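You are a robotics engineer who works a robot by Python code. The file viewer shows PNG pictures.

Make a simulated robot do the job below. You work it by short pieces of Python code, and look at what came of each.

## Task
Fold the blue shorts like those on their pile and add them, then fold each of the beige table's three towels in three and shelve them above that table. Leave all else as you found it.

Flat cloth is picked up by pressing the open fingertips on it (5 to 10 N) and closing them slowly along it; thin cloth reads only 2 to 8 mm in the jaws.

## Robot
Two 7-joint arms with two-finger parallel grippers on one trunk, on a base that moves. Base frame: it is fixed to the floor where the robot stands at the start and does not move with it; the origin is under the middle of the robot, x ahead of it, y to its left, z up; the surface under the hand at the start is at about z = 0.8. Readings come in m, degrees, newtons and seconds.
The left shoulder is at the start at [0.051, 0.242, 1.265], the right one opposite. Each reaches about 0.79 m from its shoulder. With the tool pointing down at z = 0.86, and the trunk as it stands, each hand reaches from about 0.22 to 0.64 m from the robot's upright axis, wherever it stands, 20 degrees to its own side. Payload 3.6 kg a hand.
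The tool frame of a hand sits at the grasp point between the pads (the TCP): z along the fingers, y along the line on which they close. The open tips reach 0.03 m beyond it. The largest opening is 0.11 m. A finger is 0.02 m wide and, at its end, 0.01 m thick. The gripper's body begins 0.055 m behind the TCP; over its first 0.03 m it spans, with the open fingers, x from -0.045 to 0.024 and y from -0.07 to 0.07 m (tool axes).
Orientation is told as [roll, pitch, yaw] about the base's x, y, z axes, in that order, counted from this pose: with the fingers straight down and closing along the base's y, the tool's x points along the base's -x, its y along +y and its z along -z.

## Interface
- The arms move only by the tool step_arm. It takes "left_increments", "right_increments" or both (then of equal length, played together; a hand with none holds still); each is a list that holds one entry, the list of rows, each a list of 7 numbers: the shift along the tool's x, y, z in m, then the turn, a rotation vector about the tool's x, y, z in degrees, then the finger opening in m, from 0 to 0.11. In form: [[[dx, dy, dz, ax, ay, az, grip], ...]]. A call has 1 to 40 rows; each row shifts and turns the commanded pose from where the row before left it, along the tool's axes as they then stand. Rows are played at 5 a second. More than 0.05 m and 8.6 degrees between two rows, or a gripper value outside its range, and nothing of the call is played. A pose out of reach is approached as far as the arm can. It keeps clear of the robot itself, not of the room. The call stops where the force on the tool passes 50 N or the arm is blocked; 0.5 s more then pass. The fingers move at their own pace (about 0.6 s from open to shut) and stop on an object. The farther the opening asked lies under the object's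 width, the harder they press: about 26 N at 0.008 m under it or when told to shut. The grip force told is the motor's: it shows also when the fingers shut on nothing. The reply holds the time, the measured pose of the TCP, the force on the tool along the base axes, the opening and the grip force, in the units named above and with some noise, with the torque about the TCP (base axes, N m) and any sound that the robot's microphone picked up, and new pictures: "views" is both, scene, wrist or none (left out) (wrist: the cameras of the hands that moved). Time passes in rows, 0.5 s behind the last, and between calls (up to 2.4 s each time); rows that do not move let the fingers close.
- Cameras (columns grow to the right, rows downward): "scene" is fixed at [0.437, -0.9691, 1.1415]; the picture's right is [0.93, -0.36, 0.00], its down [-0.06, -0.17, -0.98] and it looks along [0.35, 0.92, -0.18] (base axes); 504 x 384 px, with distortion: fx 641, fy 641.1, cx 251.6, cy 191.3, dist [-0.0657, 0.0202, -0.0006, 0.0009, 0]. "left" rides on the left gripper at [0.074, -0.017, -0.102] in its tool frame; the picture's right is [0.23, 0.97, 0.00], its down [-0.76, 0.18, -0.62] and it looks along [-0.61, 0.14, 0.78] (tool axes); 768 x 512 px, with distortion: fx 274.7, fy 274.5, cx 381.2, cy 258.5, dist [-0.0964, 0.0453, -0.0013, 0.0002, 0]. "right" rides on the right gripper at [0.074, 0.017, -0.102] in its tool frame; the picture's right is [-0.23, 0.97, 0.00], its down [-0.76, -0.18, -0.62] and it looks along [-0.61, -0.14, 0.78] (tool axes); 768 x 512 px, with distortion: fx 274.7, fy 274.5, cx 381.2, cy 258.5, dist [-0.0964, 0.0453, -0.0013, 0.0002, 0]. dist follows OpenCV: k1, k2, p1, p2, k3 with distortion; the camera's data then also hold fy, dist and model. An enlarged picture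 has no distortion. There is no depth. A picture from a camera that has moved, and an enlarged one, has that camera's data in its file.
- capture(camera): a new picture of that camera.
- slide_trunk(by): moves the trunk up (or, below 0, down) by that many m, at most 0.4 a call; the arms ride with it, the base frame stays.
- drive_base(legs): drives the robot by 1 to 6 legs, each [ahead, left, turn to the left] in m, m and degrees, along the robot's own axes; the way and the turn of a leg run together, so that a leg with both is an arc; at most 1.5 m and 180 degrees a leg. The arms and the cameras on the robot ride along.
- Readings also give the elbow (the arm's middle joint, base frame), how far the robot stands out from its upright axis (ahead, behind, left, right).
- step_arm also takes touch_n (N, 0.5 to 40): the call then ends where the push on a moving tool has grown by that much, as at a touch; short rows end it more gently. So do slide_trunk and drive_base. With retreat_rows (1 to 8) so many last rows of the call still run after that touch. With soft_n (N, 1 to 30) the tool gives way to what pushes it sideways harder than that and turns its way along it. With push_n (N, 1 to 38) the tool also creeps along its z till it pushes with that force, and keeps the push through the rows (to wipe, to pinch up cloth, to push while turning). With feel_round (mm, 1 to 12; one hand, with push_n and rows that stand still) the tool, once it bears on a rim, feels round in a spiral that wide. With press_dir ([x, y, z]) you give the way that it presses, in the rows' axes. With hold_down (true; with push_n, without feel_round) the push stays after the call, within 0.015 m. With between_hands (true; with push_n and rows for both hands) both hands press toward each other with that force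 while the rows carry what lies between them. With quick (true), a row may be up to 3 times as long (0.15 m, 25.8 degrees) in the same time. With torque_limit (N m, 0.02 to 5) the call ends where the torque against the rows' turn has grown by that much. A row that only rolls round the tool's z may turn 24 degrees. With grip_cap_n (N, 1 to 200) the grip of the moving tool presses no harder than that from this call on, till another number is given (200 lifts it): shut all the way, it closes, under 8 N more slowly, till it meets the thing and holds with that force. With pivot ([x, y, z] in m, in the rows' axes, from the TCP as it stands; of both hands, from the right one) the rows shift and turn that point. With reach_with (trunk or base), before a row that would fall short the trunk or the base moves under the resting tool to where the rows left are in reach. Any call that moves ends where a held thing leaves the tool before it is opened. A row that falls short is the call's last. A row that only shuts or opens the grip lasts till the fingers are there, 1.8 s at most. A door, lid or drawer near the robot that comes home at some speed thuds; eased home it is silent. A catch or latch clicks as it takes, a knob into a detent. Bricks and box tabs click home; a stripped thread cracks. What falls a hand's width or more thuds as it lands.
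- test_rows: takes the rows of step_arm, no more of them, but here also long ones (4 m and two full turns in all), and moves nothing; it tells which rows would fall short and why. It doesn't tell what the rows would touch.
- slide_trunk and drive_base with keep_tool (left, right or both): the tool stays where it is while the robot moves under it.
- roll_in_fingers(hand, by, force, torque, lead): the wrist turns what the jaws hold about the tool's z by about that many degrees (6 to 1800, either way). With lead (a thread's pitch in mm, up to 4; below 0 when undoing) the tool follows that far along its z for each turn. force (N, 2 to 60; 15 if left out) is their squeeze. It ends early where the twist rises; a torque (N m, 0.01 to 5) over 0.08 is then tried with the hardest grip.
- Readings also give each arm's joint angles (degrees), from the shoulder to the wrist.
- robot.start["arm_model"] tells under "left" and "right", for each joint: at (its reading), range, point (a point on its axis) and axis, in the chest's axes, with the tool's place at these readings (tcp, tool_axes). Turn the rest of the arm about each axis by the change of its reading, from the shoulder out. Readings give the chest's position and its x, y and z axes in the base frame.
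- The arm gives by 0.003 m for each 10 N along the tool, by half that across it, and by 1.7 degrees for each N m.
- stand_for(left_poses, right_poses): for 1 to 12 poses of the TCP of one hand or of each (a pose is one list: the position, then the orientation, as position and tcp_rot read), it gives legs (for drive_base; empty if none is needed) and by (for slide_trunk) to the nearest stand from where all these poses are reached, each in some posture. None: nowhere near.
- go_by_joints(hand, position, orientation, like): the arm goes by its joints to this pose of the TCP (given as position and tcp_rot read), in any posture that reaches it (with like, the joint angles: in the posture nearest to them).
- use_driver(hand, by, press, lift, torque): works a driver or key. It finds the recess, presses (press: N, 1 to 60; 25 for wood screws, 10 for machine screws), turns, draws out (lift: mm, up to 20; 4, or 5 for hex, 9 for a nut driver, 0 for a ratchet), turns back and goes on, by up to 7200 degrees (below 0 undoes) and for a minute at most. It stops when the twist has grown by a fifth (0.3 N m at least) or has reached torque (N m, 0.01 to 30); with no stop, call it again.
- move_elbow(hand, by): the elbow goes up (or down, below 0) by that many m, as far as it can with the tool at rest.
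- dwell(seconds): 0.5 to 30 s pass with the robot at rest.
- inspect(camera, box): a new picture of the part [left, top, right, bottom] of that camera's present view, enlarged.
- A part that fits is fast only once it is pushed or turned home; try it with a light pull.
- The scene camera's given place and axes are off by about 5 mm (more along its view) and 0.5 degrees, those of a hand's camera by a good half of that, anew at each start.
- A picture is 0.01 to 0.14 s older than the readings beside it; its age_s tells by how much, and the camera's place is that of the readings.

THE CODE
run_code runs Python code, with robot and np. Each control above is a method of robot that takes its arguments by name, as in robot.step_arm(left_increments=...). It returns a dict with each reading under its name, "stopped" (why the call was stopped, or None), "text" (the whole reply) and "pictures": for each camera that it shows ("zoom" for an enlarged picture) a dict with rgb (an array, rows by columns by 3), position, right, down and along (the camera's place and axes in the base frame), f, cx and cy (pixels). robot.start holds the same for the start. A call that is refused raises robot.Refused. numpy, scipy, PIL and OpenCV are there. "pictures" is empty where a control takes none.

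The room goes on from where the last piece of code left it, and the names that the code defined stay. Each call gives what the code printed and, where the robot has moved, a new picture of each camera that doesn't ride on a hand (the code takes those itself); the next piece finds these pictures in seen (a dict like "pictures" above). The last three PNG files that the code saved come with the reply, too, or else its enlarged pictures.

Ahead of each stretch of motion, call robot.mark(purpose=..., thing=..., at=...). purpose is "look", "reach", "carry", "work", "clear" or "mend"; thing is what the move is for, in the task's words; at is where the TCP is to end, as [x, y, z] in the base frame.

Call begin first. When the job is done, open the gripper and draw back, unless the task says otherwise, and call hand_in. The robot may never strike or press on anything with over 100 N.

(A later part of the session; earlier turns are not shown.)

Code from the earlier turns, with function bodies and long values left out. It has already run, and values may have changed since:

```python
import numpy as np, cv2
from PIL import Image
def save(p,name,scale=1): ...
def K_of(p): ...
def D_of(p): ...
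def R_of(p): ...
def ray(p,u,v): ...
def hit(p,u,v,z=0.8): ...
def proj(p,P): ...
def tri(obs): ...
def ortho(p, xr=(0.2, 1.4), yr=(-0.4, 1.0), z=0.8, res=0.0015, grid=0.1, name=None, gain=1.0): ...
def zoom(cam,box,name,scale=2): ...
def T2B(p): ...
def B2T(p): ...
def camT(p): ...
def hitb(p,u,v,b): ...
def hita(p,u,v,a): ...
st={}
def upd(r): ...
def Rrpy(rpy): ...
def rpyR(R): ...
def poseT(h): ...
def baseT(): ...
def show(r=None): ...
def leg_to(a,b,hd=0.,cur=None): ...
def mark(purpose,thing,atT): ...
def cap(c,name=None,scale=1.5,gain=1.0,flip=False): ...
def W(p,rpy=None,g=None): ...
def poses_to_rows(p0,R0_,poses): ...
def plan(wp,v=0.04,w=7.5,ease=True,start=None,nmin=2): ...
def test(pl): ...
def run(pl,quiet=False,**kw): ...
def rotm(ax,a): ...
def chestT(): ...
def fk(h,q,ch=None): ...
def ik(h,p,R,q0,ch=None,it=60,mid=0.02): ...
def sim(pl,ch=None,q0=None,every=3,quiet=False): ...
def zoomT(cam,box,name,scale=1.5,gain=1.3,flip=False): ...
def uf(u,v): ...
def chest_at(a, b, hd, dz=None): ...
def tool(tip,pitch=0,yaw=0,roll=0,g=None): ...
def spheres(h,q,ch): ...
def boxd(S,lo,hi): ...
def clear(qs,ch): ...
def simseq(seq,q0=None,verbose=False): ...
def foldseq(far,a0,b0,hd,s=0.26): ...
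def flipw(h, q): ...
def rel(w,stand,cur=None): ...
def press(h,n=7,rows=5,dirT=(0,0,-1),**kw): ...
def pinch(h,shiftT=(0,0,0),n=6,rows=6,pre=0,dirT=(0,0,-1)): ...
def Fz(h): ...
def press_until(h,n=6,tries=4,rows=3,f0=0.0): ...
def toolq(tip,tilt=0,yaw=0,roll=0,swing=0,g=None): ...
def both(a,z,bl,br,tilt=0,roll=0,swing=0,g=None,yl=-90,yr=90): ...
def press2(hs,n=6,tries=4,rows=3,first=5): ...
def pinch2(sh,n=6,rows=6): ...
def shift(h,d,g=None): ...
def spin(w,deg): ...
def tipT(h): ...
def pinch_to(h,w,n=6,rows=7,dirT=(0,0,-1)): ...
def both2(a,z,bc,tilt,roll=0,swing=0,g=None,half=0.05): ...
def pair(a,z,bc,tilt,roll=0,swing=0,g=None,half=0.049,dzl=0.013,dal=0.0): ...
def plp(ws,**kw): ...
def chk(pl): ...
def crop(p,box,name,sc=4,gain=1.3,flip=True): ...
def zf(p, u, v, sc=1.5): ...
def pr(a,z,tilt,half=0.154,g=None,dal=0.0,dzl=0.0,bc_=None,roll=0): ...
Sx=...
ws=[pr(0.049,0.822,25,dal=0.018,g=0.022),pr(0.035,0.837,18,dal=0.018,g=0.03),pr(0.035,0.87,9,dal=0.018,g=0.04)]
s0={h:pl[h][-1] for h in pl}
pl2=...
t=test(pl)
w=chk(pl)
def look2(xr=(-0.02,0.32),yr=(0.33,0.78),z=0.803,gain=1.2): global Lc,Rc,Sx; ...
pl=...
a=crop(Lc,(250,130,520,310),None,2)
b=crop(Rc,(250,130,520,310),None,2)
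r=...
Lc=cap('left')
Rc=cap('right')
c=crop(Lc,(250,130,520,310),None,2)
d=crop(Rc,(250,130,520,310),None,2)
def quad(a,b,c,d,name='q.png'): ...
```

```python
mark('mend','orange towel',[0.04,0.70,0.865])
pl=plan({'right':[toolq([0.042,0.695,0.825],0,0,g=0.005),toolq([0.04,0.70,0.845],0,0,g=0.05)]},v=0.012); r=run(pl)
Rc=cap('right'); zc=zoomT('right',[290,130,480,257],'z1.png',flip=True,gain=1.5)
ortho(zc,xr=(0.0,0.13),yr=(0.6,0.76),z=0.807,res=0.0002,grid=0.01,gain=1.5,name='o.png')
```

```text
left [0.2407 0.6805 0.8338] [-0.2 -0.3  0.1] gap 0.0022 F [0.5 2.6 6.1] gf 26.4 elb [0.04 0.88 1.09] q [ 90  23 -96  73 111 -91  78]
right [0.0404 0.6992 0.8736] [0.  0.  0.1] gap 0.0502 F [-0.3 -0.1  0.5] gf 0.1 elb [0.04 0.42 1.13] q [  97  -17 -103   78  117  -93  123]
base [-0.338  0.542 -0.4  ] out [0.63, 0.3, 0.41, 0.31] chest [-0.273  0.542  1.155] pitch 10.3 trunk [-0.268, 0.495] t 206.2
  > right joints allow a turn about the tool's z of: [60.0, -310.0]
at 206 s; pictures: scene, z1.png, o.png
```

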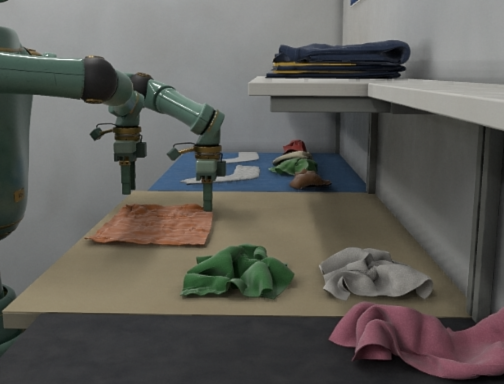

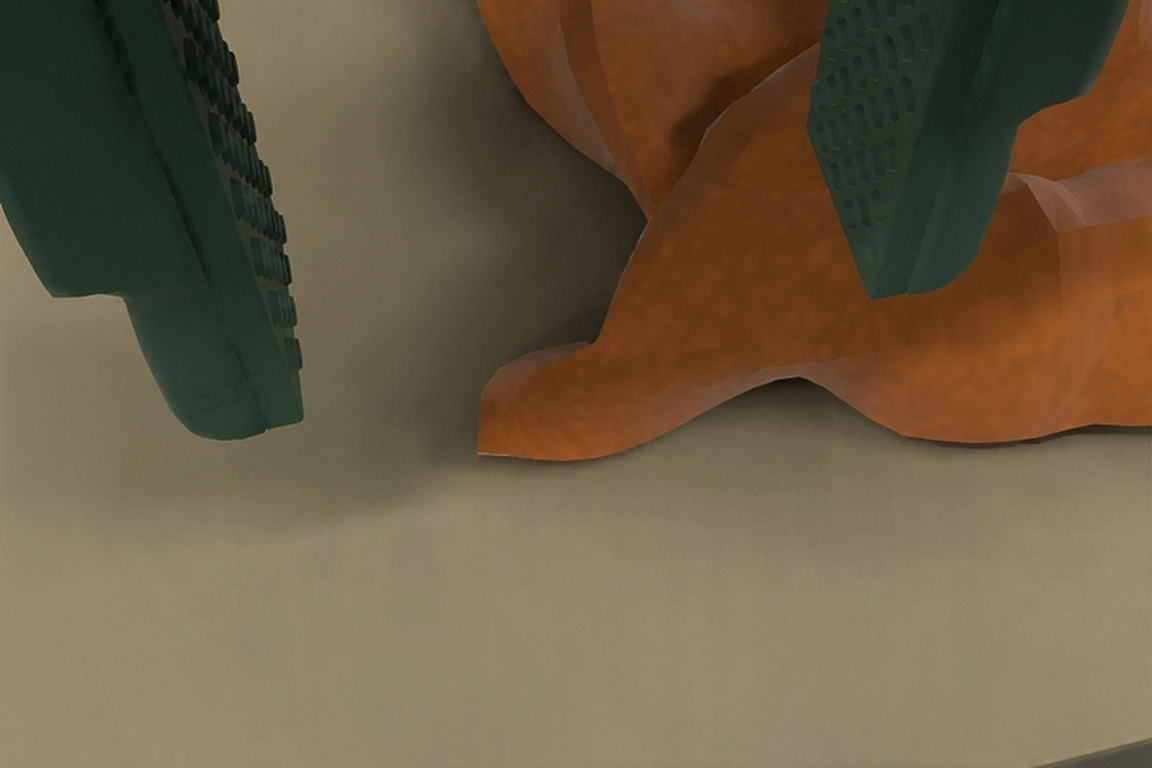

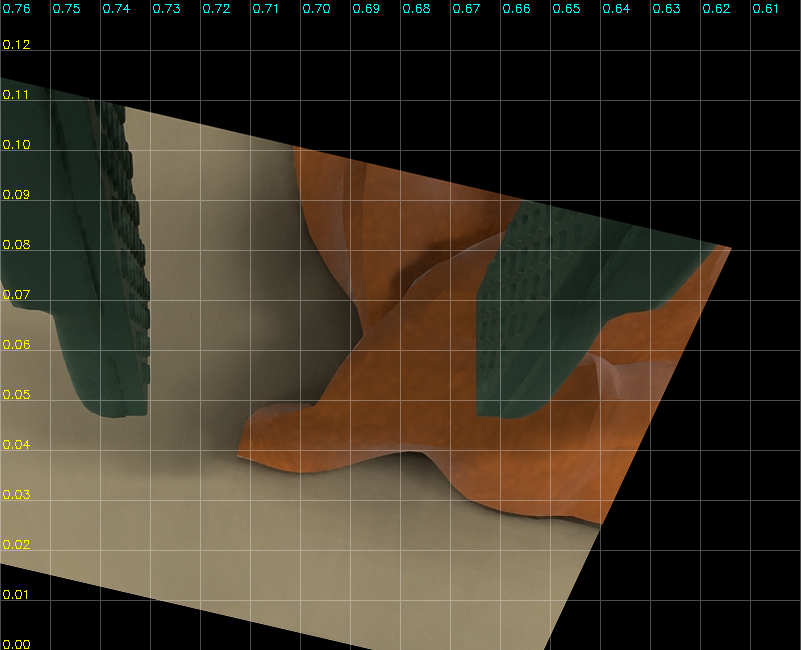

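```python
pl=plan({'right':[toolq([0.043,0.708,0.835],0,80,g=0.028),toolq([0.043,0.707,0.808],0,85,g=0.028)]},v=0.02,w=8); t=test(pl)
w=simseq([(chestT(),{'right':x}) for x in pl['right']])[0]; print(w)
if 'every row' in t and w['arms']>0.015:
    r=run(pl,quiet=True); r=press_until('right',n=3,rows=2); show(r)
    a=crop(cap('right'),(250,130,520,310),None,2)
    r=pinch2({'right':(0,0,0)},n=2,rows=3); show(r)
    b=crop(cap('right'),(250,130,520,310),None,2)
    Image.fromarray(np.hstack([a,b])).save('q.png')
```

```text
14 rows: every row is in reach
{'err': 0.0, 'ang': 0.002, 'arms': 0.024, 'shelf': 0.094, 'table': 0.081, 'elbow': 72.504, 'lim': 5.874}
left [0.2407 0.6805 0.8338] [-0.2 -0.3  0.1] gap 0.0022 F [0.8 2.6 6. ] gf 25.4 elb [0.04 0.88 1.09] q [ 90  23 -96  73 111 -91  78]
right [0.0421 0.7075 0.8321] [-0.1  0.2 85. ] gap 0.0292 F [-0.5 -0.1  0.9] gf 0.0 elb [0.02 0.42 1.06] q [  83  -18  -97   72  106 -101   38]
base [-0.338  0.542 -0.4  ] out [0.63, 0.3, 0.41, 0.31] chest [-0.273  0.543  1.155] pitch 10.3 trunk [-0.268, 0.495] t 212.0
  > right joints allow a turn about the tool's z of: [140.0, -210.0]
left [0.2406 0.6805 0.8338] [-0.2 -0.3  0.1] gap 0.0022 F [0.7 2.5 6.3] gf 25.9 elb [0.04 0.88 1.09] q [ 90  23 -96  73 111 -91  78]
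right [0.0425 0.707  0.8304] [ 0.  -0.1 85. ] gap 0.0023 F [-0.2  0.   1.8] gf 25.8 elb [0.02 0.42 1.06] q [  82  -17  -97   72  105 -101   37]
base [-0.338  0.542 -0.4  ] out [0.63, 0.3, 0.41, 0.31] chest [-0.273  0.542  1.155] pitch 10.2 trunk [-0.268, 0.495] t 215.4
  > right joints allow a turn about the tool's z of: [140.0, -210.0]
at 215 s; pictures: scene, q.png
```

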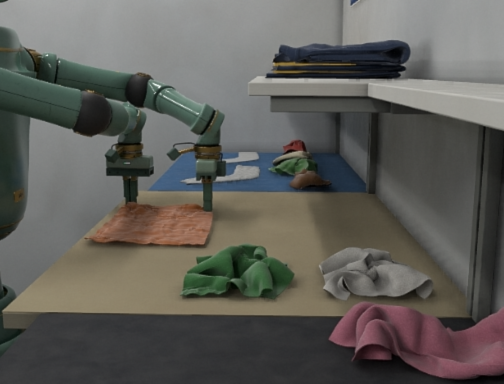

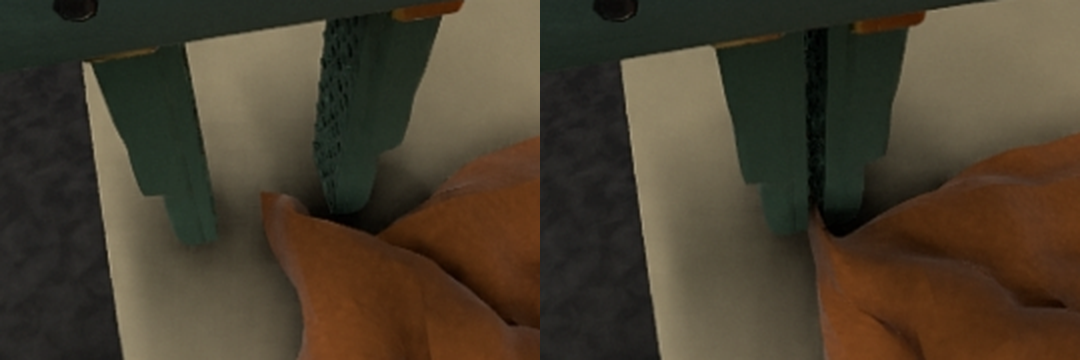

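```python
mark('work','orange towel',[0.25,0.50,0.845])
wl=[toolq([0.245,0.668,0.835],0,0,0),toolq([0.25,0.60,0.872],0,0,8)]
wr=[toolq([0.035,0.69,0.84],0,85,0),toolq([0.03,0.605,0.895],0,85,10)]
pl=plan({'left':wl,'right':wr},v=0.02); t=test(pl); w=chk(pl)
if 'every row' in t and w['arms']>0.012:
    r=run(pl)
    z=zoomT('scene',[80,140,240,260],'z1.png',scale=2,gain=1.6)
    Lc=cap('left','l.png',gain=1.3,flip=True);Rc=cap('right','r.png',gain=1.3,flip=True)
```

```text
10 rows: every row is in reach
{'err': 0.0, 'ang': 0.001, 'arms': 0.038, 'shelf': 0.058, 'table': 0.086, 'elbow': 59.389, 'lim': 6.195}
left [0.2474 0.5936 0.8997] [ 8.   0.9 -0.4] gap 0.0022 F [-7.8 -0.8  1.4] gf 25.3 elb [0.06 0.78 1.13] q [  98    5  -99   59  122 -106   88]
right [0.0329 0.5993 0.924 ] [  0.1 -10.1  85.5] gap 0.0036 F [ 8.2  0.6 -0.9] gf 26.0 elb [0.05 0.28 1.1 ] q [  91    9  -89  110  110 -100   46]
base [-0.338  0.542 -0.4  ] out [0.64, 0.3, 0.31, 0.32] chest [-0.272  0.542  1.154] pitch 10.3 trunk [-0.268, 0.495] t 217.9
  > left joints allow a turn about the tool's z of: [270.0, -100.0]
  > right joints allow a turn about the tool's z of: [190.0, -240.0]
at 218 s; pictures: scene, z1.png, l.png, r.png
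```

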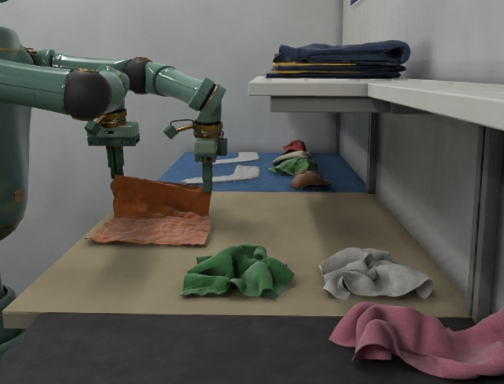

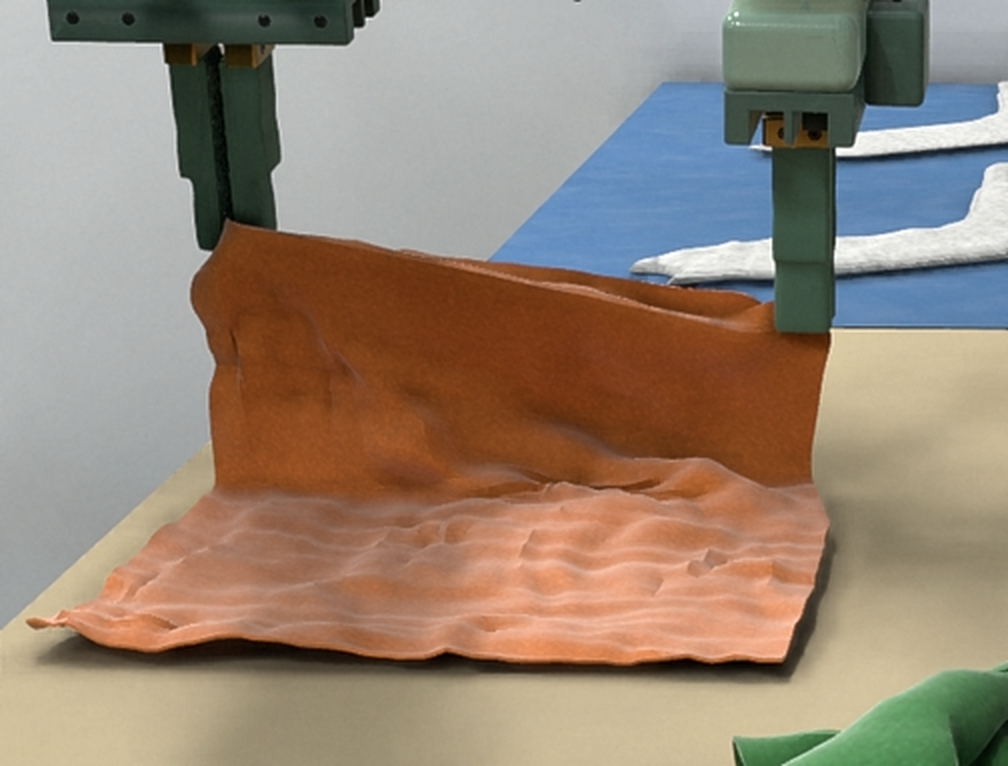

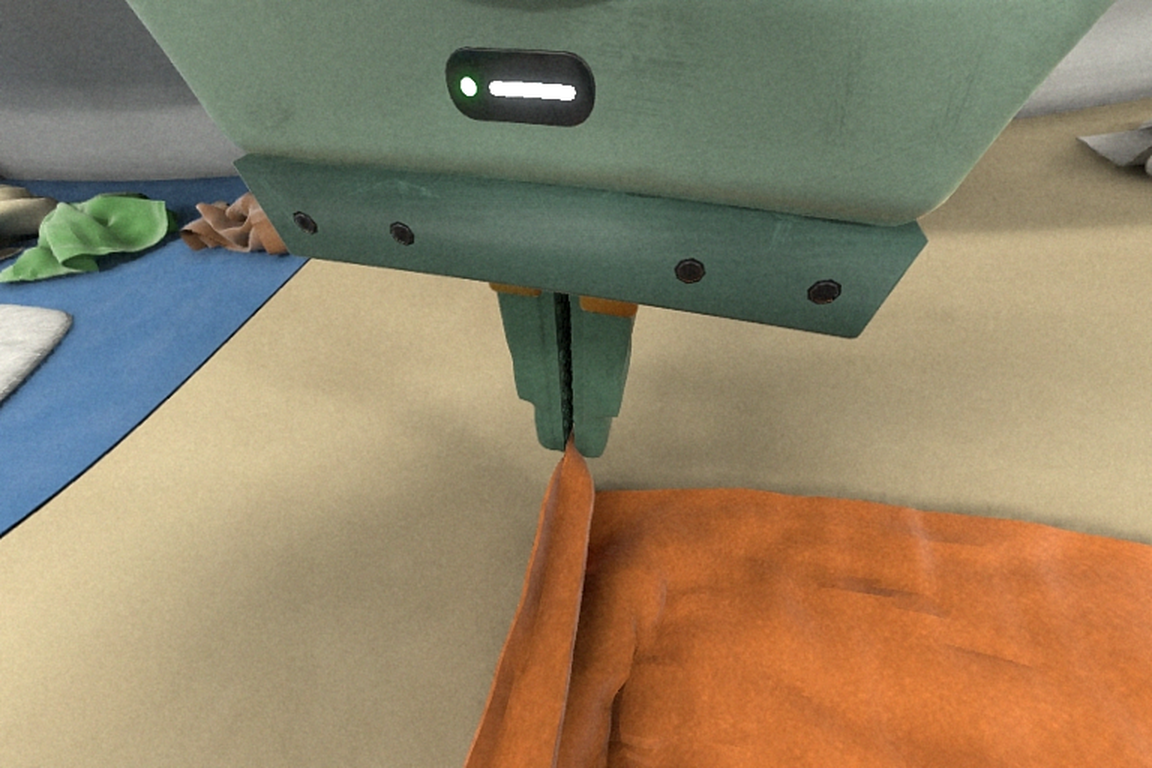

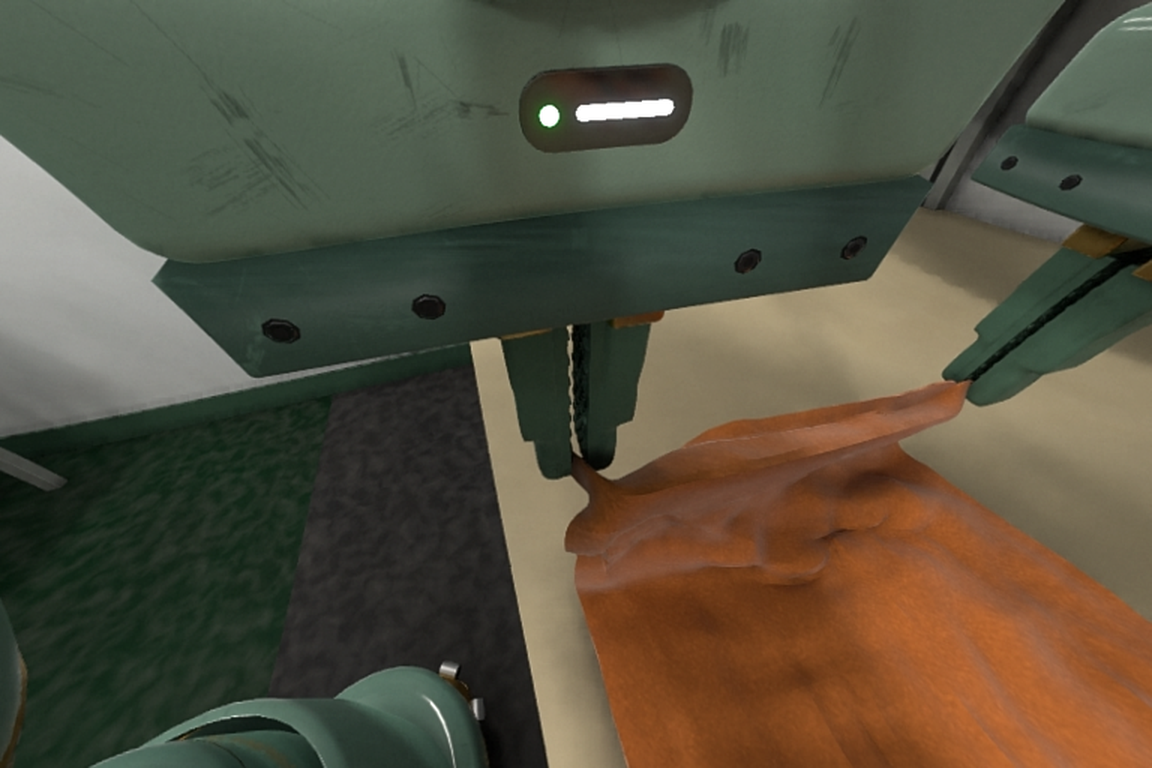

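```python
wl=[toolq([0.247,0.545,0.857],0,0,18),toolq([0.247,0.507,0.818],0,0,28)]
wr=[toolq([0.034,0.535,0.872],0,85,24),toolq([0.034,0.492,0.82],0,85,36)]
pl=plan({'left':wl,'right':wr},v=0.02); t=test(pl); w=chk(pl)
if 'every row' in t and w['arms']>0.012:
    r=run(pl)
    z=zoomT('scene',[80,160,240,270],'z1.png',scale=2,gain=1.6)
    Lc=cap('left','l.png',gain=1.3,flip=True);Rc=cap('right','r.png',gain=1.3,flip=True)
```

```text
10 rows: left hand would fall short: row 7, 8, 9, 10 (row 7: joint 2 at its end (1 is at the shoulder); short by 0.015 m and 3.0 degrees; the last pose is in reach with the trunk moved by -0.25 m; with reach_with the robot looks for a place from which the rows are in reach)
{'err': 0.038, 'ang': 3.666, 'arms': 0.023, 'shelf': 0.059, 'table': 0.064, 'elbow': 23.613, 'lim': 2.0}
at 218 s; pictures: scene
```

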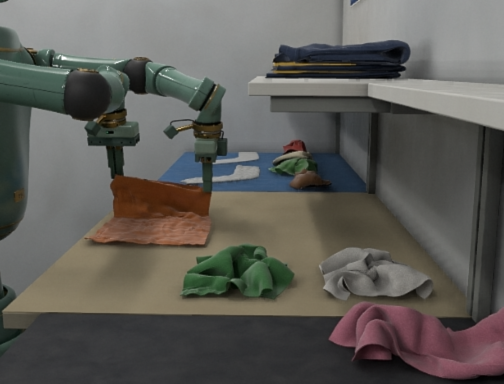

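```python
b0=baseT(); r=upd(robot.drive_base(legs=[leg_to(b0[0],b0[1]-0.058,b0[2])])); show(r)
wl=[toolq([0.247,0.518,0.845],2,0,17),toolq([0.247,0.507,0.818],3,0,24)]
wr=[toolq([0.034,0.51,0.86],0,85,24),toolq([0.034,0.492,0.82],0,85,36)]
pl=plan({'left':wl,'right':wr},v=0.02); t=test(pl); w=chk(pl)
if 'every row' in t and w['arms']>0.01:
    r=run(pl)
    z=zoomT('scene',[80,160,240,270],'z1.png',scale=2,gain=1.6)
    Lc=cap('left','l.png',gain=1.3,flip=True);Rc=cap('right','r.png',gain=1.3,flip=True)
```

```text
left [0.2472 0.5359 0.8998] [ 8.1  0.9 -0.4] gap 0.0022 F [-7.7 -0.8  1.3] gf 26.7 elb [0.06 0.72 1.13] q [  98    5  -99   59  122 -106   88]
right [0.033  0.5418 0.9238] [  0.1 -10.2  85.4] gap 0.0036 F [ 8.5  0.1 -1.2] gf 26.0 elb [0.05 0.22 1.1 ] q [  91    9  -89  110  109 -100   46]
base [-0.338  0.484  0.   ] out [0.64, 0.3, 0.31, 0.32] chest [-0.272  0.485  1.155] pitch 10.3 trunk [-0.268, 0.495] t 219.2
8 rows: every row is in reach
{'err': 0.0, 'ang': 0.0, 'arms': 0.03, 'shelf': 0.061, 'table': 0.064, 'elbow': 32.484, 'lim': 7.233}
left [0.243  0.4941 0.8458] [23.7 -2.6 -1. ] gap 0.0022 F [-4.7 -1.2 -0.2] gf 26.1 elb [0.03 0.61 1.09] q [  90  -16 -107   34  116 -111   88]
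right [0.0354 0.4748 0.8452] [  3.  -35.9  84.2] gap 0.0027 F [5.4 1.  0.6] gf 25.8 elb [-0.04  0.08  0.99] q [ 62  36 -79 121  83 -70  13]
base [-0.338  0.484  0.   ] out [0.62, 0.3, 0.31, 0.47] chest [-0.273  0.486  1.155] pitch 10.3 trunk [-0.268, 0.495] t 221.8
  > left joints allow a turn about the tool's z of: [260.0, -90.0]
  > right joints allow a turn about the tool's z of: [160.0, -190.0]
at 222 s; pictures: scene, z1.png, l.png, r.png
```

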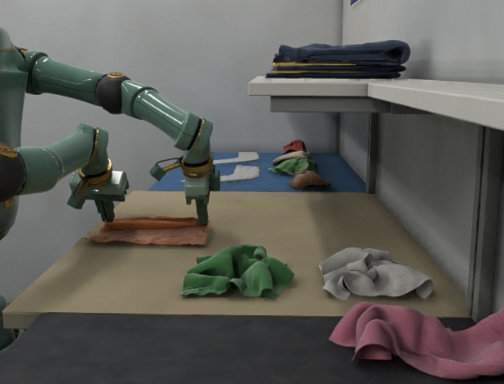

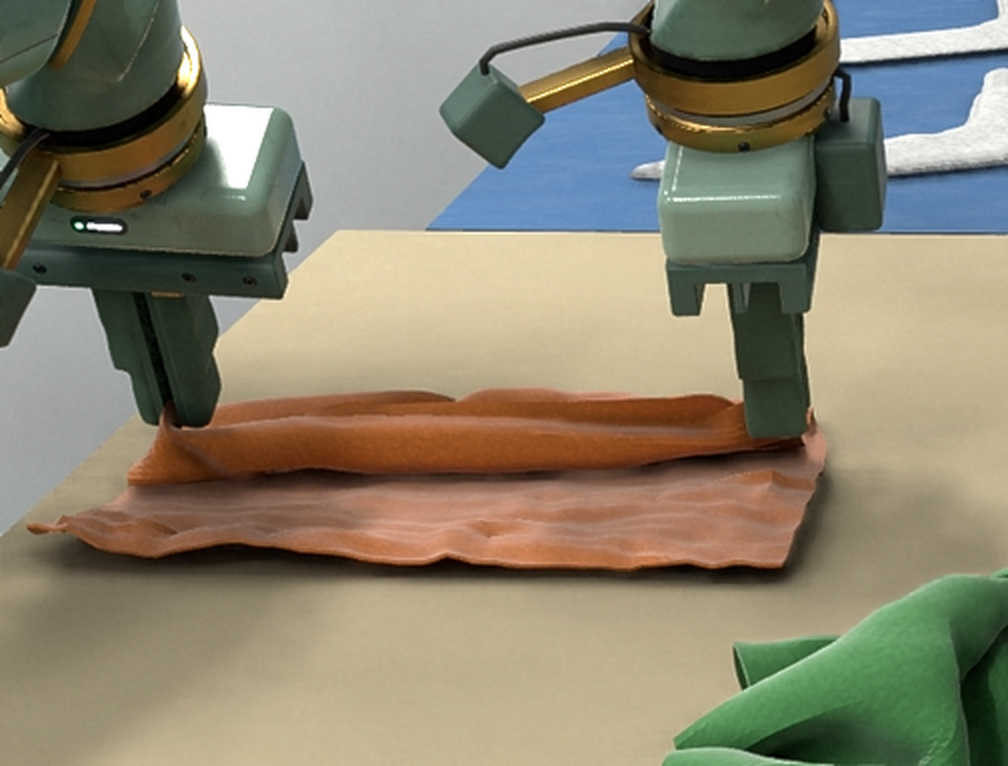

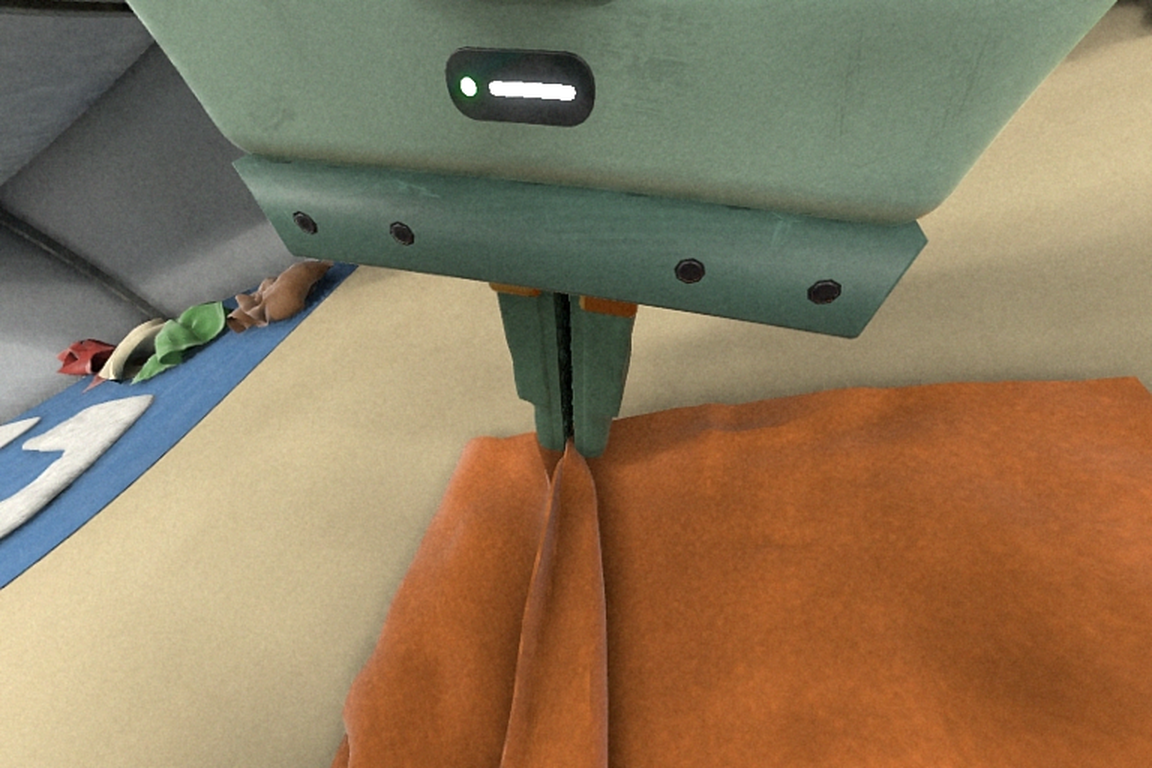

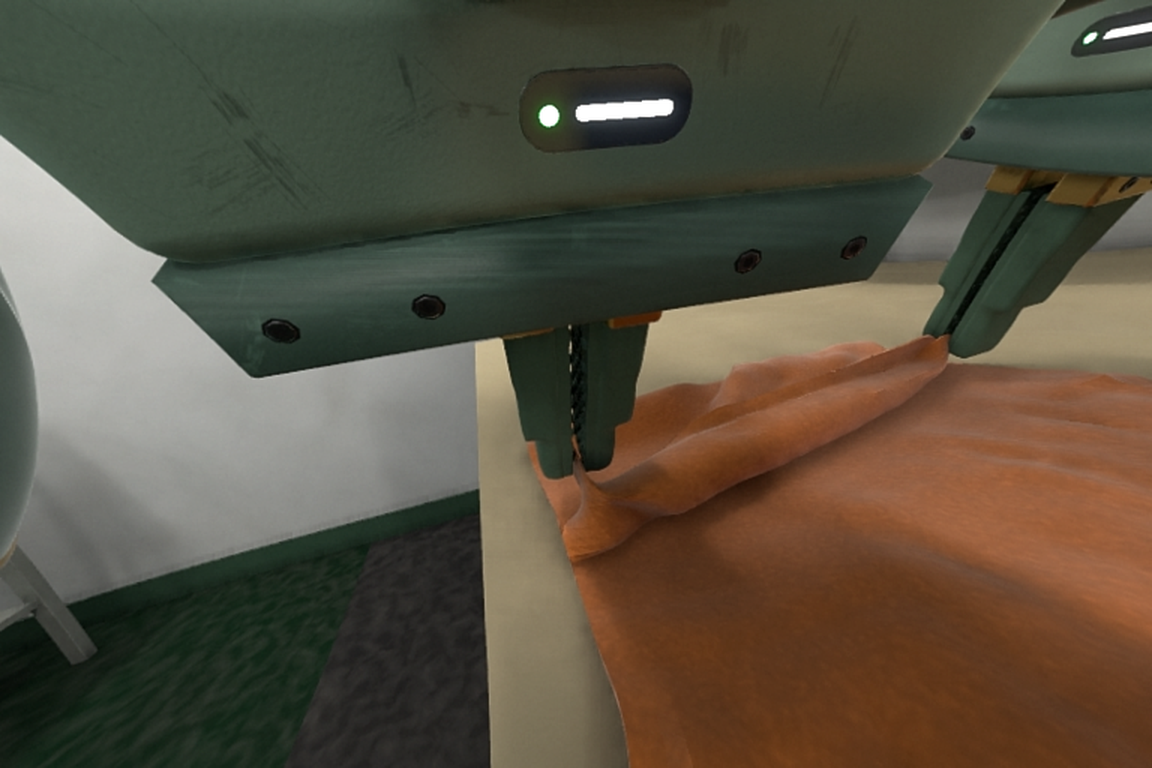

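```python
print([np.round(hit(Lc,*uf(u,v),0.808),3) for u,v in[(470,440),(400,600),(345,720)]],np.round(hit(Lc,*uf(1137,378),0.803),3))
mark('clear','orange towel',[0.24,0.42,0.92])
wl=[toolq([0.245,0.503,0.819],3,0,20,g=0.018),toolq([0.243,0.455,0.816],4,0,8,g=0.02),toolq([0.24,0.44,0.85],6,0,0,g=0.03),toolq([0.235,0.43,0.90],8,0,0,g=0.038)]
wr=[toolq([0.036,0.49,0.821],0,85,33,g=0.018),toolq([0.038,0.445,0.824],0,80,22,g=0.02),toolq([0.04,0.42,0.86],0,55,10,g=0.03),toolq([0.04,0.39,0.91],0,0,0,g=0.038)]
pl=plan({'left':wl,'right':wr},v=0.018,w=8); t=test(pl); w=chk(pl)
if 'every row' in t and w['arms']>0.01:
    r=run(pl); look2(xr=(-0.02,0.32),yr=(0.28,0.68),z=0.805)
```

```text
[array([0.257, 0.571, 0.808]), array([0.186, 0.568, 0.808]), array([0.15 , 0.568, 0.808])] [0.271 0.35  0.803]
16 rows: every row is in reach
{'err': 0.0, 'ang': 0.001, 'arms': 0.025, 'shelf': 0.095, 'table': 0.072, 'elbow': 38.794, 'lim': 10.369}
left [0.2324 0.4313 0.9288] [ 0.3 -8.3 -0.2] gap 0.0374 F [ 0.4 -0.1 -0.3] gf 0.1 elb [0.06 0.68 1.15] q [100  -4 -98  61 115 -96  95]
right [0.0397 0.3901 0.9398] [ 0.   0.6 -0.1] gap 0.0371 F [-0.3 -0.1  0.4] gf 0.0 elb [0.02 0.1  1.17] q [ 104   32  -98  125  120 -100  123]
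base [-0.338  0.484  0.   ] out [0.6, 0.3, 0.3, 0.44] chest [-0.273  0.486  1.154] pitch 10.3 trunk [-0.268, 0.495] t 225.8
  > left joints allow a turn about the tool's z of: [270.0, -100.0]
  > right joints allow a turn about the tool's z of: [90.0, -330.0]
at 226 s; pictures: scene, l.png, r.png, o.png
```

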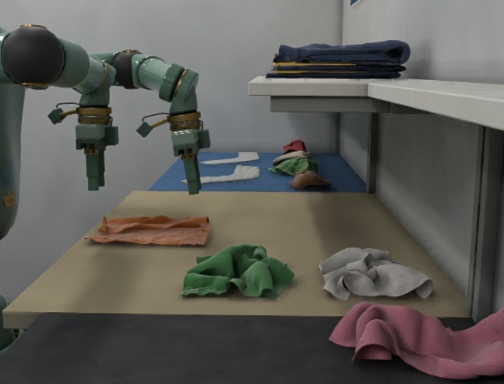

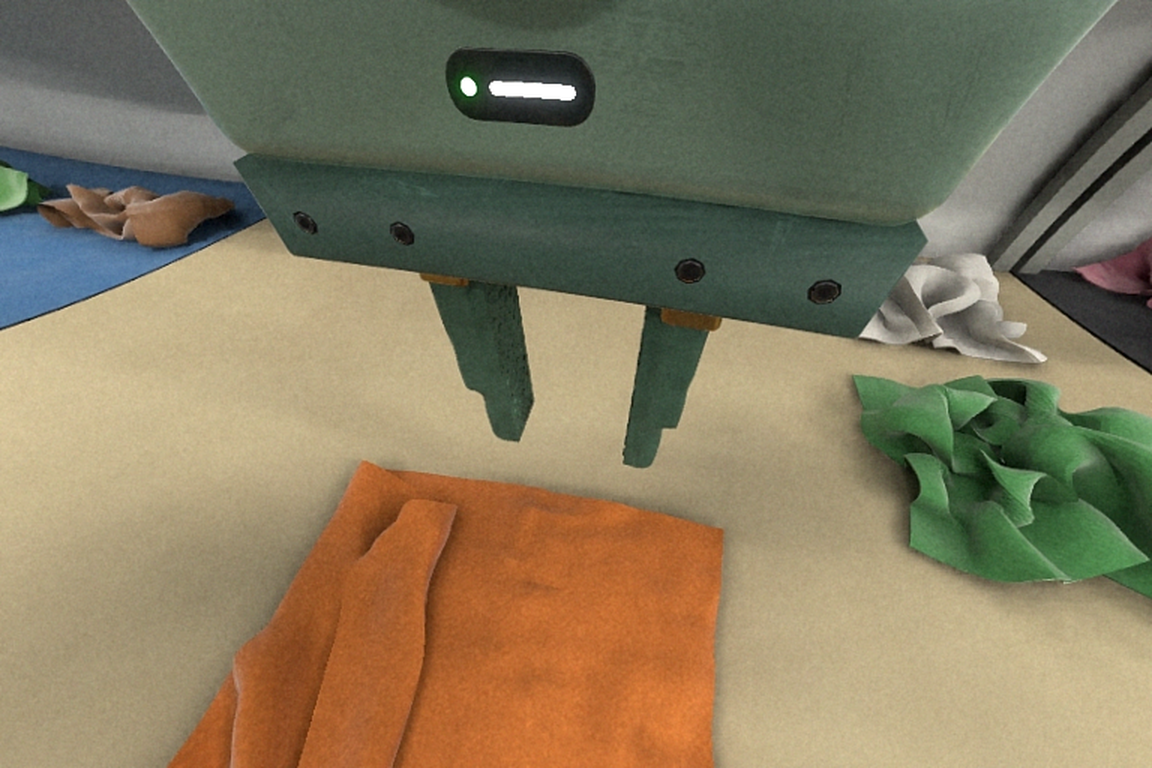

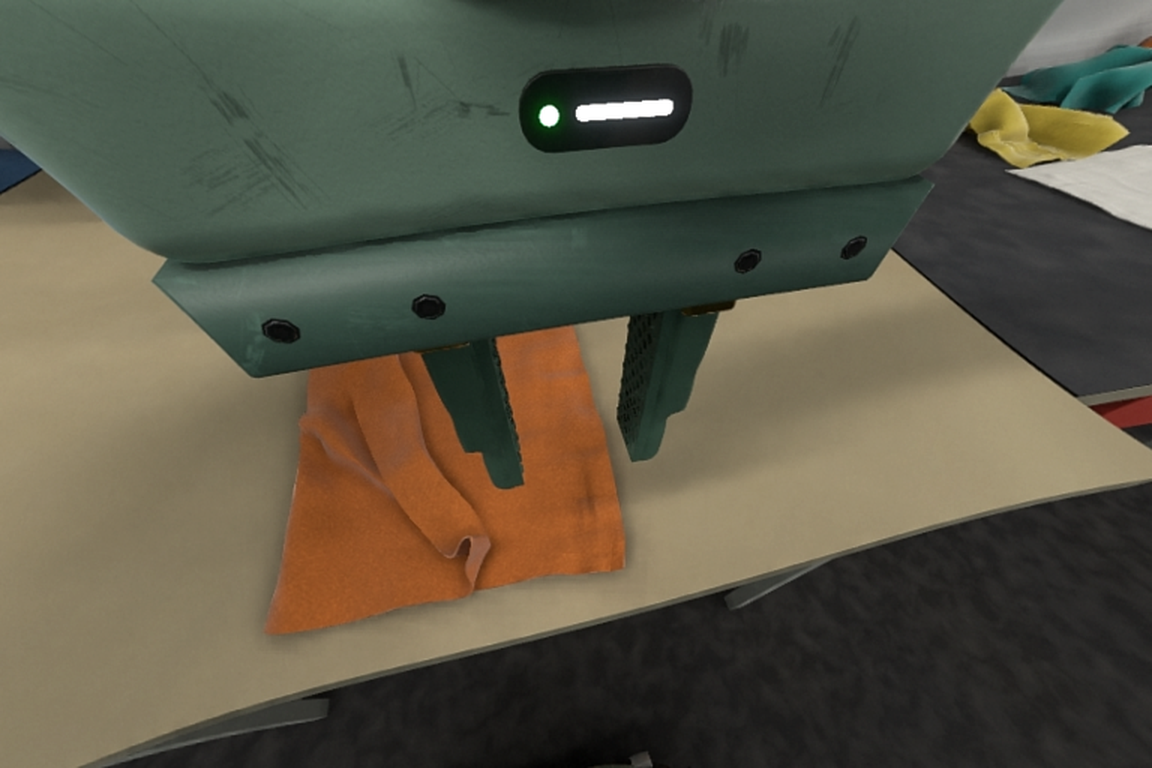

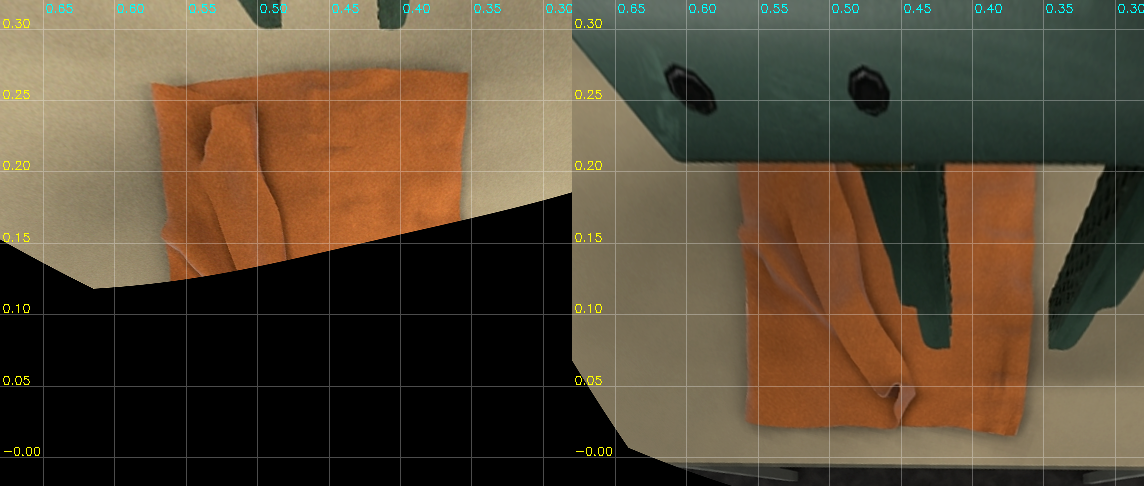

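```python
def ctool(tip,yaw,lean=0,g=None):
    """vertical tool spun to yaw, then leaned about its closing axis; lean>0: fingers point away from the camera side"""
    R=Rrpy([0,-lean,yaw]); return (np.asarray(tip,float)-0.03*R[:,2],R,g)
def spinpath(h,tips,yaws,leans,gs):
    return [ctool(t,y,l,g) for t,y,l,g in zip(tips,yaws,leans,gs)]
wl=spinpath('left',[[0.24,0.44,0.90],[0.245,0.42,0.89],[0.25,0.385,0.87],[0.255,0.366,0.85]],[-60,-120,-180,-225],[5,0,-12,-22],[0.036,0.034,0.032,0.032])
wr=spinpath('right',[[0.035,0.385,0.90],[0.03,0.38,0.885],[0.028,0.38,0.865],[0.028,0.38,0.85]],[12,24,34,42],[0,0,0,0],[0.036,0.034,0.032,0.032])
pl=plan({'left':wl,'right':wr},v=0.03,w=8.2); t=test(pl); w=chk(pl)
if 'every row' in t and w['arms']>0.012:
    mark('mend','orange towel',[0.25,0.375,0.833])
    r=run(pl); look2(xr=(-0.02,0.32),yr=(0.28,0.68),z=0.803)
```

```text
30 rows: every row is in reach
{'err': 0.0, 'ang': 0.002, 'arms': 0.029, 'shelf': 0.062, 'table': 0.116, 'elbow': 38.116, 'lim': 7.591}
left [0.2464 0.3737 0.8777] [1.000e-01 2.210e+01 1.348e+02] gap 0.0315 F [ 0.1 -0.1 -0.3] gf 0.0 elb [0.04 0.67 1.06] q [  83   -5  -81   60   86  -82 -137]
right [0.0278 0.38   0.8798] [-0.   0.1 42.2] gap 0.0311 F [0.1 0.1 0.8] gf 0.1 elb [0.02 0.09 1.1 ] q [  90   34  -96  126  108 -103   83]
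base [-0.338  0.484  0.   ] out [0.64, 0.3, 0.3, 0.45] chest [-0.272  0.486  1.154] pitch 10.3 trunk [-0.268, 0.495] t 232.3
  > left joints allow a turn about the tool's z of: [30.0, -310.0]
  > right joints allow a turn about the tool's z of: [90.0, -280.0]
at 232 s; pictures: scene, l.png, r.png, o.png
```

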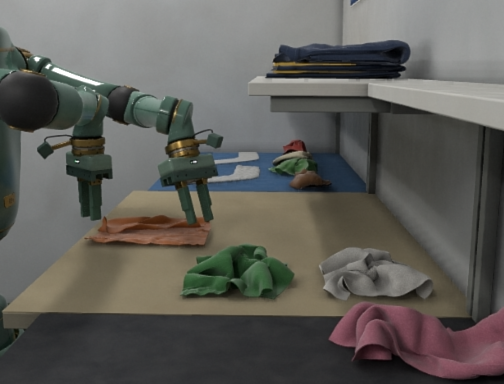

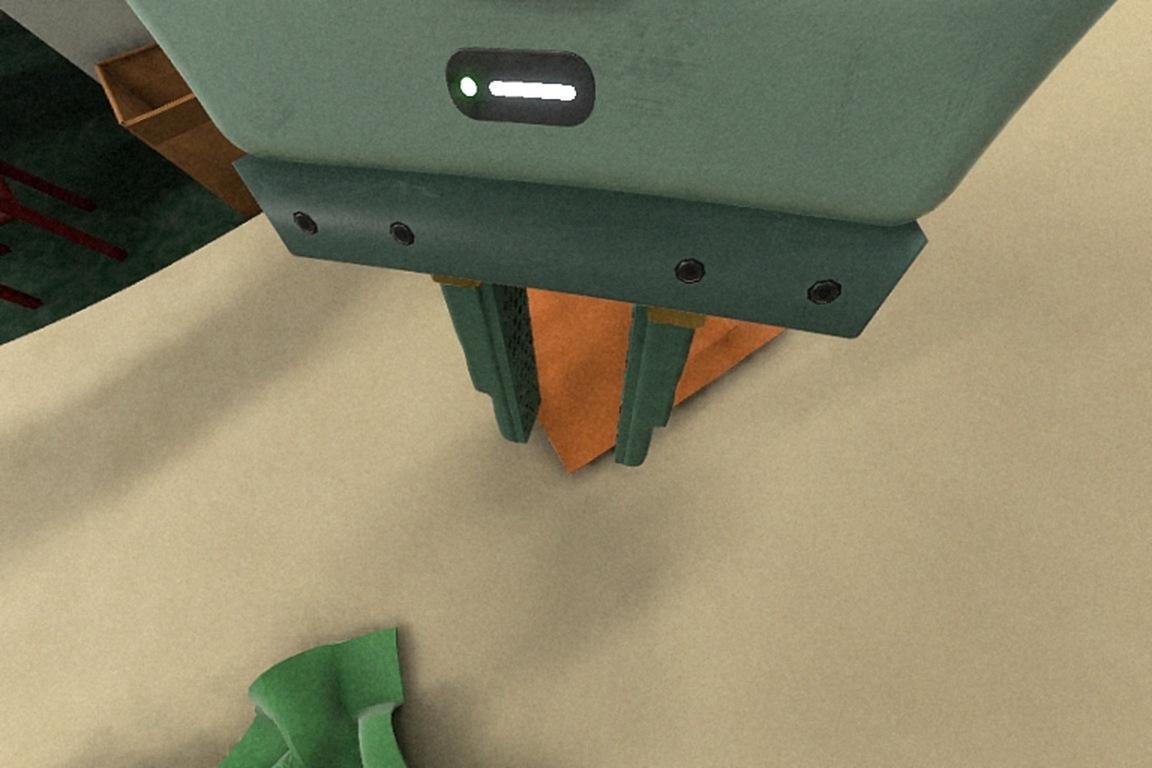

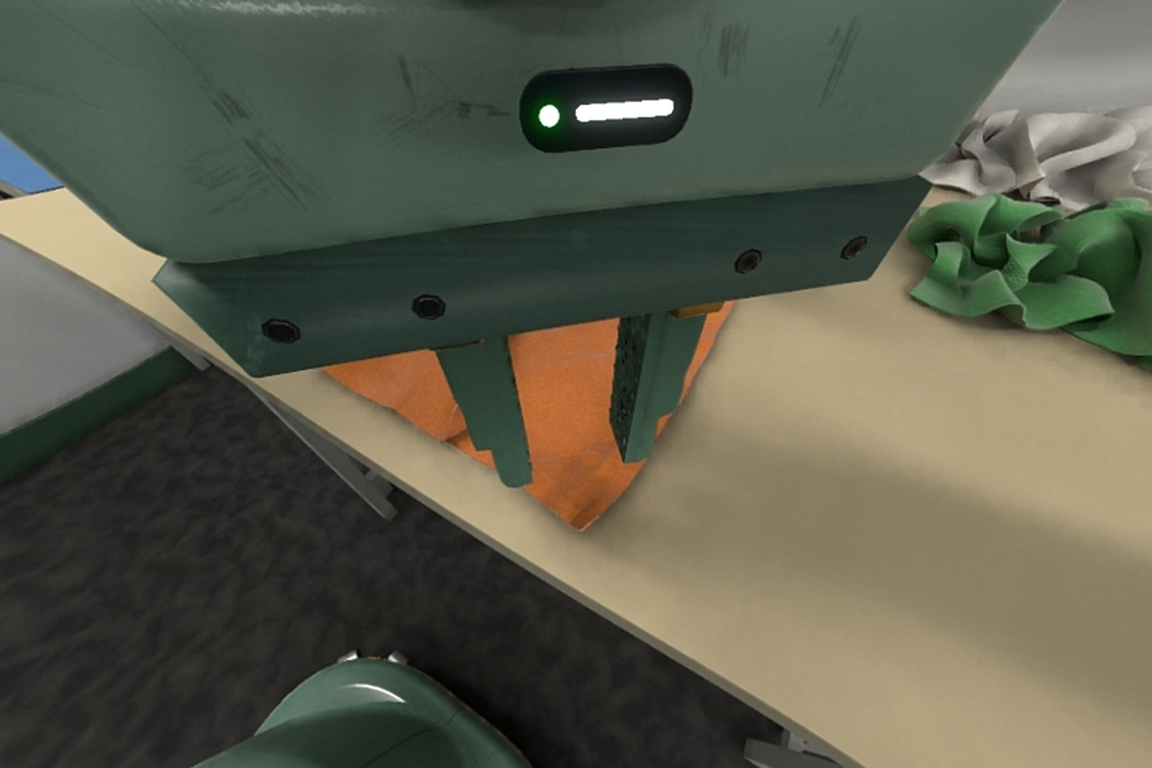

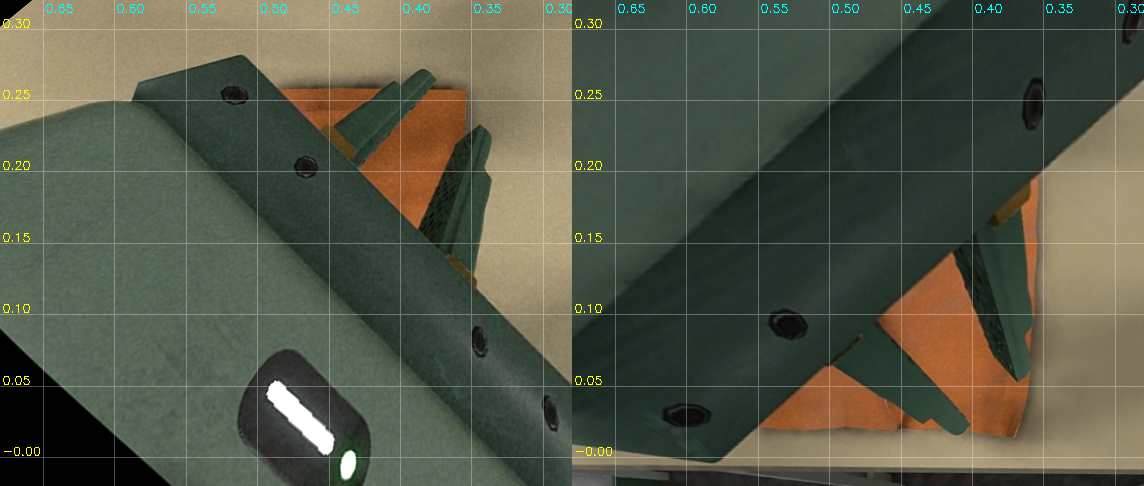

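```python
def fl(uv): return (np.array([768,512])-0.5-np.asarray(uv))*1.5
for h,c in(('left',Lc),('right',Rc)):
    p,R=poseT(h); g=st[h+'_finger_gap']/2
    print(h,np.round(fl(proj(c,[p+R@[x,y,0.03] for y in(g,-g) for x in(0.01,-0.01)])),1).tolist())
print(np.round(hit(Lc,*uf(570,474),0.803),4),np.round(hit(Rc,*uf(582,531),0.803),4))
a=crop(Lc,(300,170,460,270),None,4);b=crop(Rc,(300,140,460,240),None,4); Image.fromarray(np.vstack([a,b])).save('q.png')
```

```text
left [[529.0, 455.3], [544.4, 410.3], [615.7, 473.6], [625.0, 426.0]]
right [[539.8, 478.5], [530.7, 430.6], [625.5, 460.2], [610.4, 414.9]]
[0.2572 0.3541 0.803 ] [0.0145 0.3703 0.803 ]
at 232 s; pictures: q.png
```

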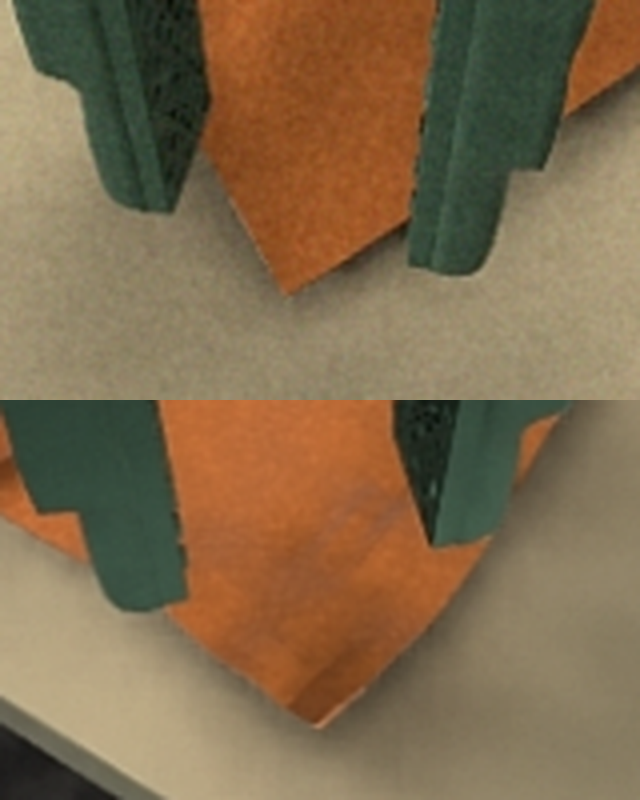

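```python
CORR={'left':(-0.0005,-0.0042),'right':(-0.001,0.0015)}
def fixcam(p,c):
    if c in CORR and not p.get('fixed'):
        p['position']=np.asarray(p['position'])+CORR[c][0]*np.asarray(p['right'])+CORR[c][1]*np.asarray(p['down']); p['fixed']=True
    return p
_cap,_zoomT=cap,zoomT
def cap(c,*a,**k): return fixcam(_cap(c,*a,**k),c)
def zoomT(c,*a,**k): return fixcam(_zoomT(c,*a,**k),c)
fixcam(Lc,'left');fixcam(Rc,'right')
cf=hit(Lc,*uf(570,474),0.803); cn=hit(Rc,*uf(582,531),0.803); print(cf,cn)
def inward(yaw): return np.array([np.cos(np.radians(yaw)),np.sin(np.radians(yaw)),0])
pf=cf+0.016*inward(-225); pn=cn+0.019*inward(42)
pl=plan({'left':[ctool([pf[0],pf[1],0.825],-225,-20),ctool([pf[0],pf[1],0.811],-225,-20)],'right':[ctool([pn[0],pn[1],0.825],42),ctool([pn[0],pn[1],0.808],42)]},v=0.02); t=test(pl)
def fingers(): return crop(cap('left'),(250,130,520,310),None,2),crop(cap('right'),(250,130,520,310),None,2)
if 'every row' in t:
    r=run(pl,quiet=True); r=press2(['left','right'],n=5,first=4); show(r); a,b=fingers()
    if Fz('left')>2 and Fz('right')>2:
        r=pinch2({'left':(0,0,0),'right':(0,0,0)},n=5,rows=5); show(r)
    c,d=fingers(); quad(a,b,c,d)
```

```text
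[0.26093671 0.3522814  0.803     ] [0.01626527 0.3701089  0.803     ]
5 rows: every row is in reach
left [0.2444 0.3701 0.8346] [-1.000e-01  2.020e+01  1.352e+02] gap 0.0315 F [-1.1  1.2  2.7] gf 0.4 elb [0.03 0.65 1.04] q [  79   -8  -82   52   83  -79 -141]
right [0.0302 0.3836 0.8303] [-0.3 -0.2 42.2] gap 0.0311 F [-1.2 -1.3  8.1] gf 0.1 elb [0.01 0.1  1.06] q [  82   33  -98  122   99 -101   80]
base [-0.338  0.484  0.   ] out [0.64, 0.3, 0.3, 0.45] chest [-0.273  0.486  1.154] pitch 10.3 trunk [-0.268, 0.495] t 236.5
  > left joints allow a turn about the tool's z of: [30.0, -320.0]
  > right joints allow a turn about the tool's z of: [90.0, -250.0]
left [0.2447 0.3696 0.8345] [1.000e-01 2.010e+01 1.352e+02] gap 0.0 F [-0.5  0.5  5.4] gf 9.4 elb [0.03 0.65 1.05] q [  79   -9  -82   52   83  -79 -141]
right [0.0303 0.3836 0.8305] [-0.4 -0.4 41.9] gap 0.0 F [ 1.3 -0.5  4.7] gf 17.1 elb [0.01 0.1  1.06] q [  82   33  -98  122   99 -101   81]
base [-0.338  0.484  0.   ] out [0.64, 0.3, 0.3, 0.45] chest [-0.273  0.486  1.154] pitch 10.3 trunk [-0.268, 0.495] t 243.5
  > left joints allow a turn about the tool's z of: [30.0, -320.0]
  > right joints allow a turn about the tool's z of: [90.0, -250.0]
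at 244 s; pictures: scene, q.png
```

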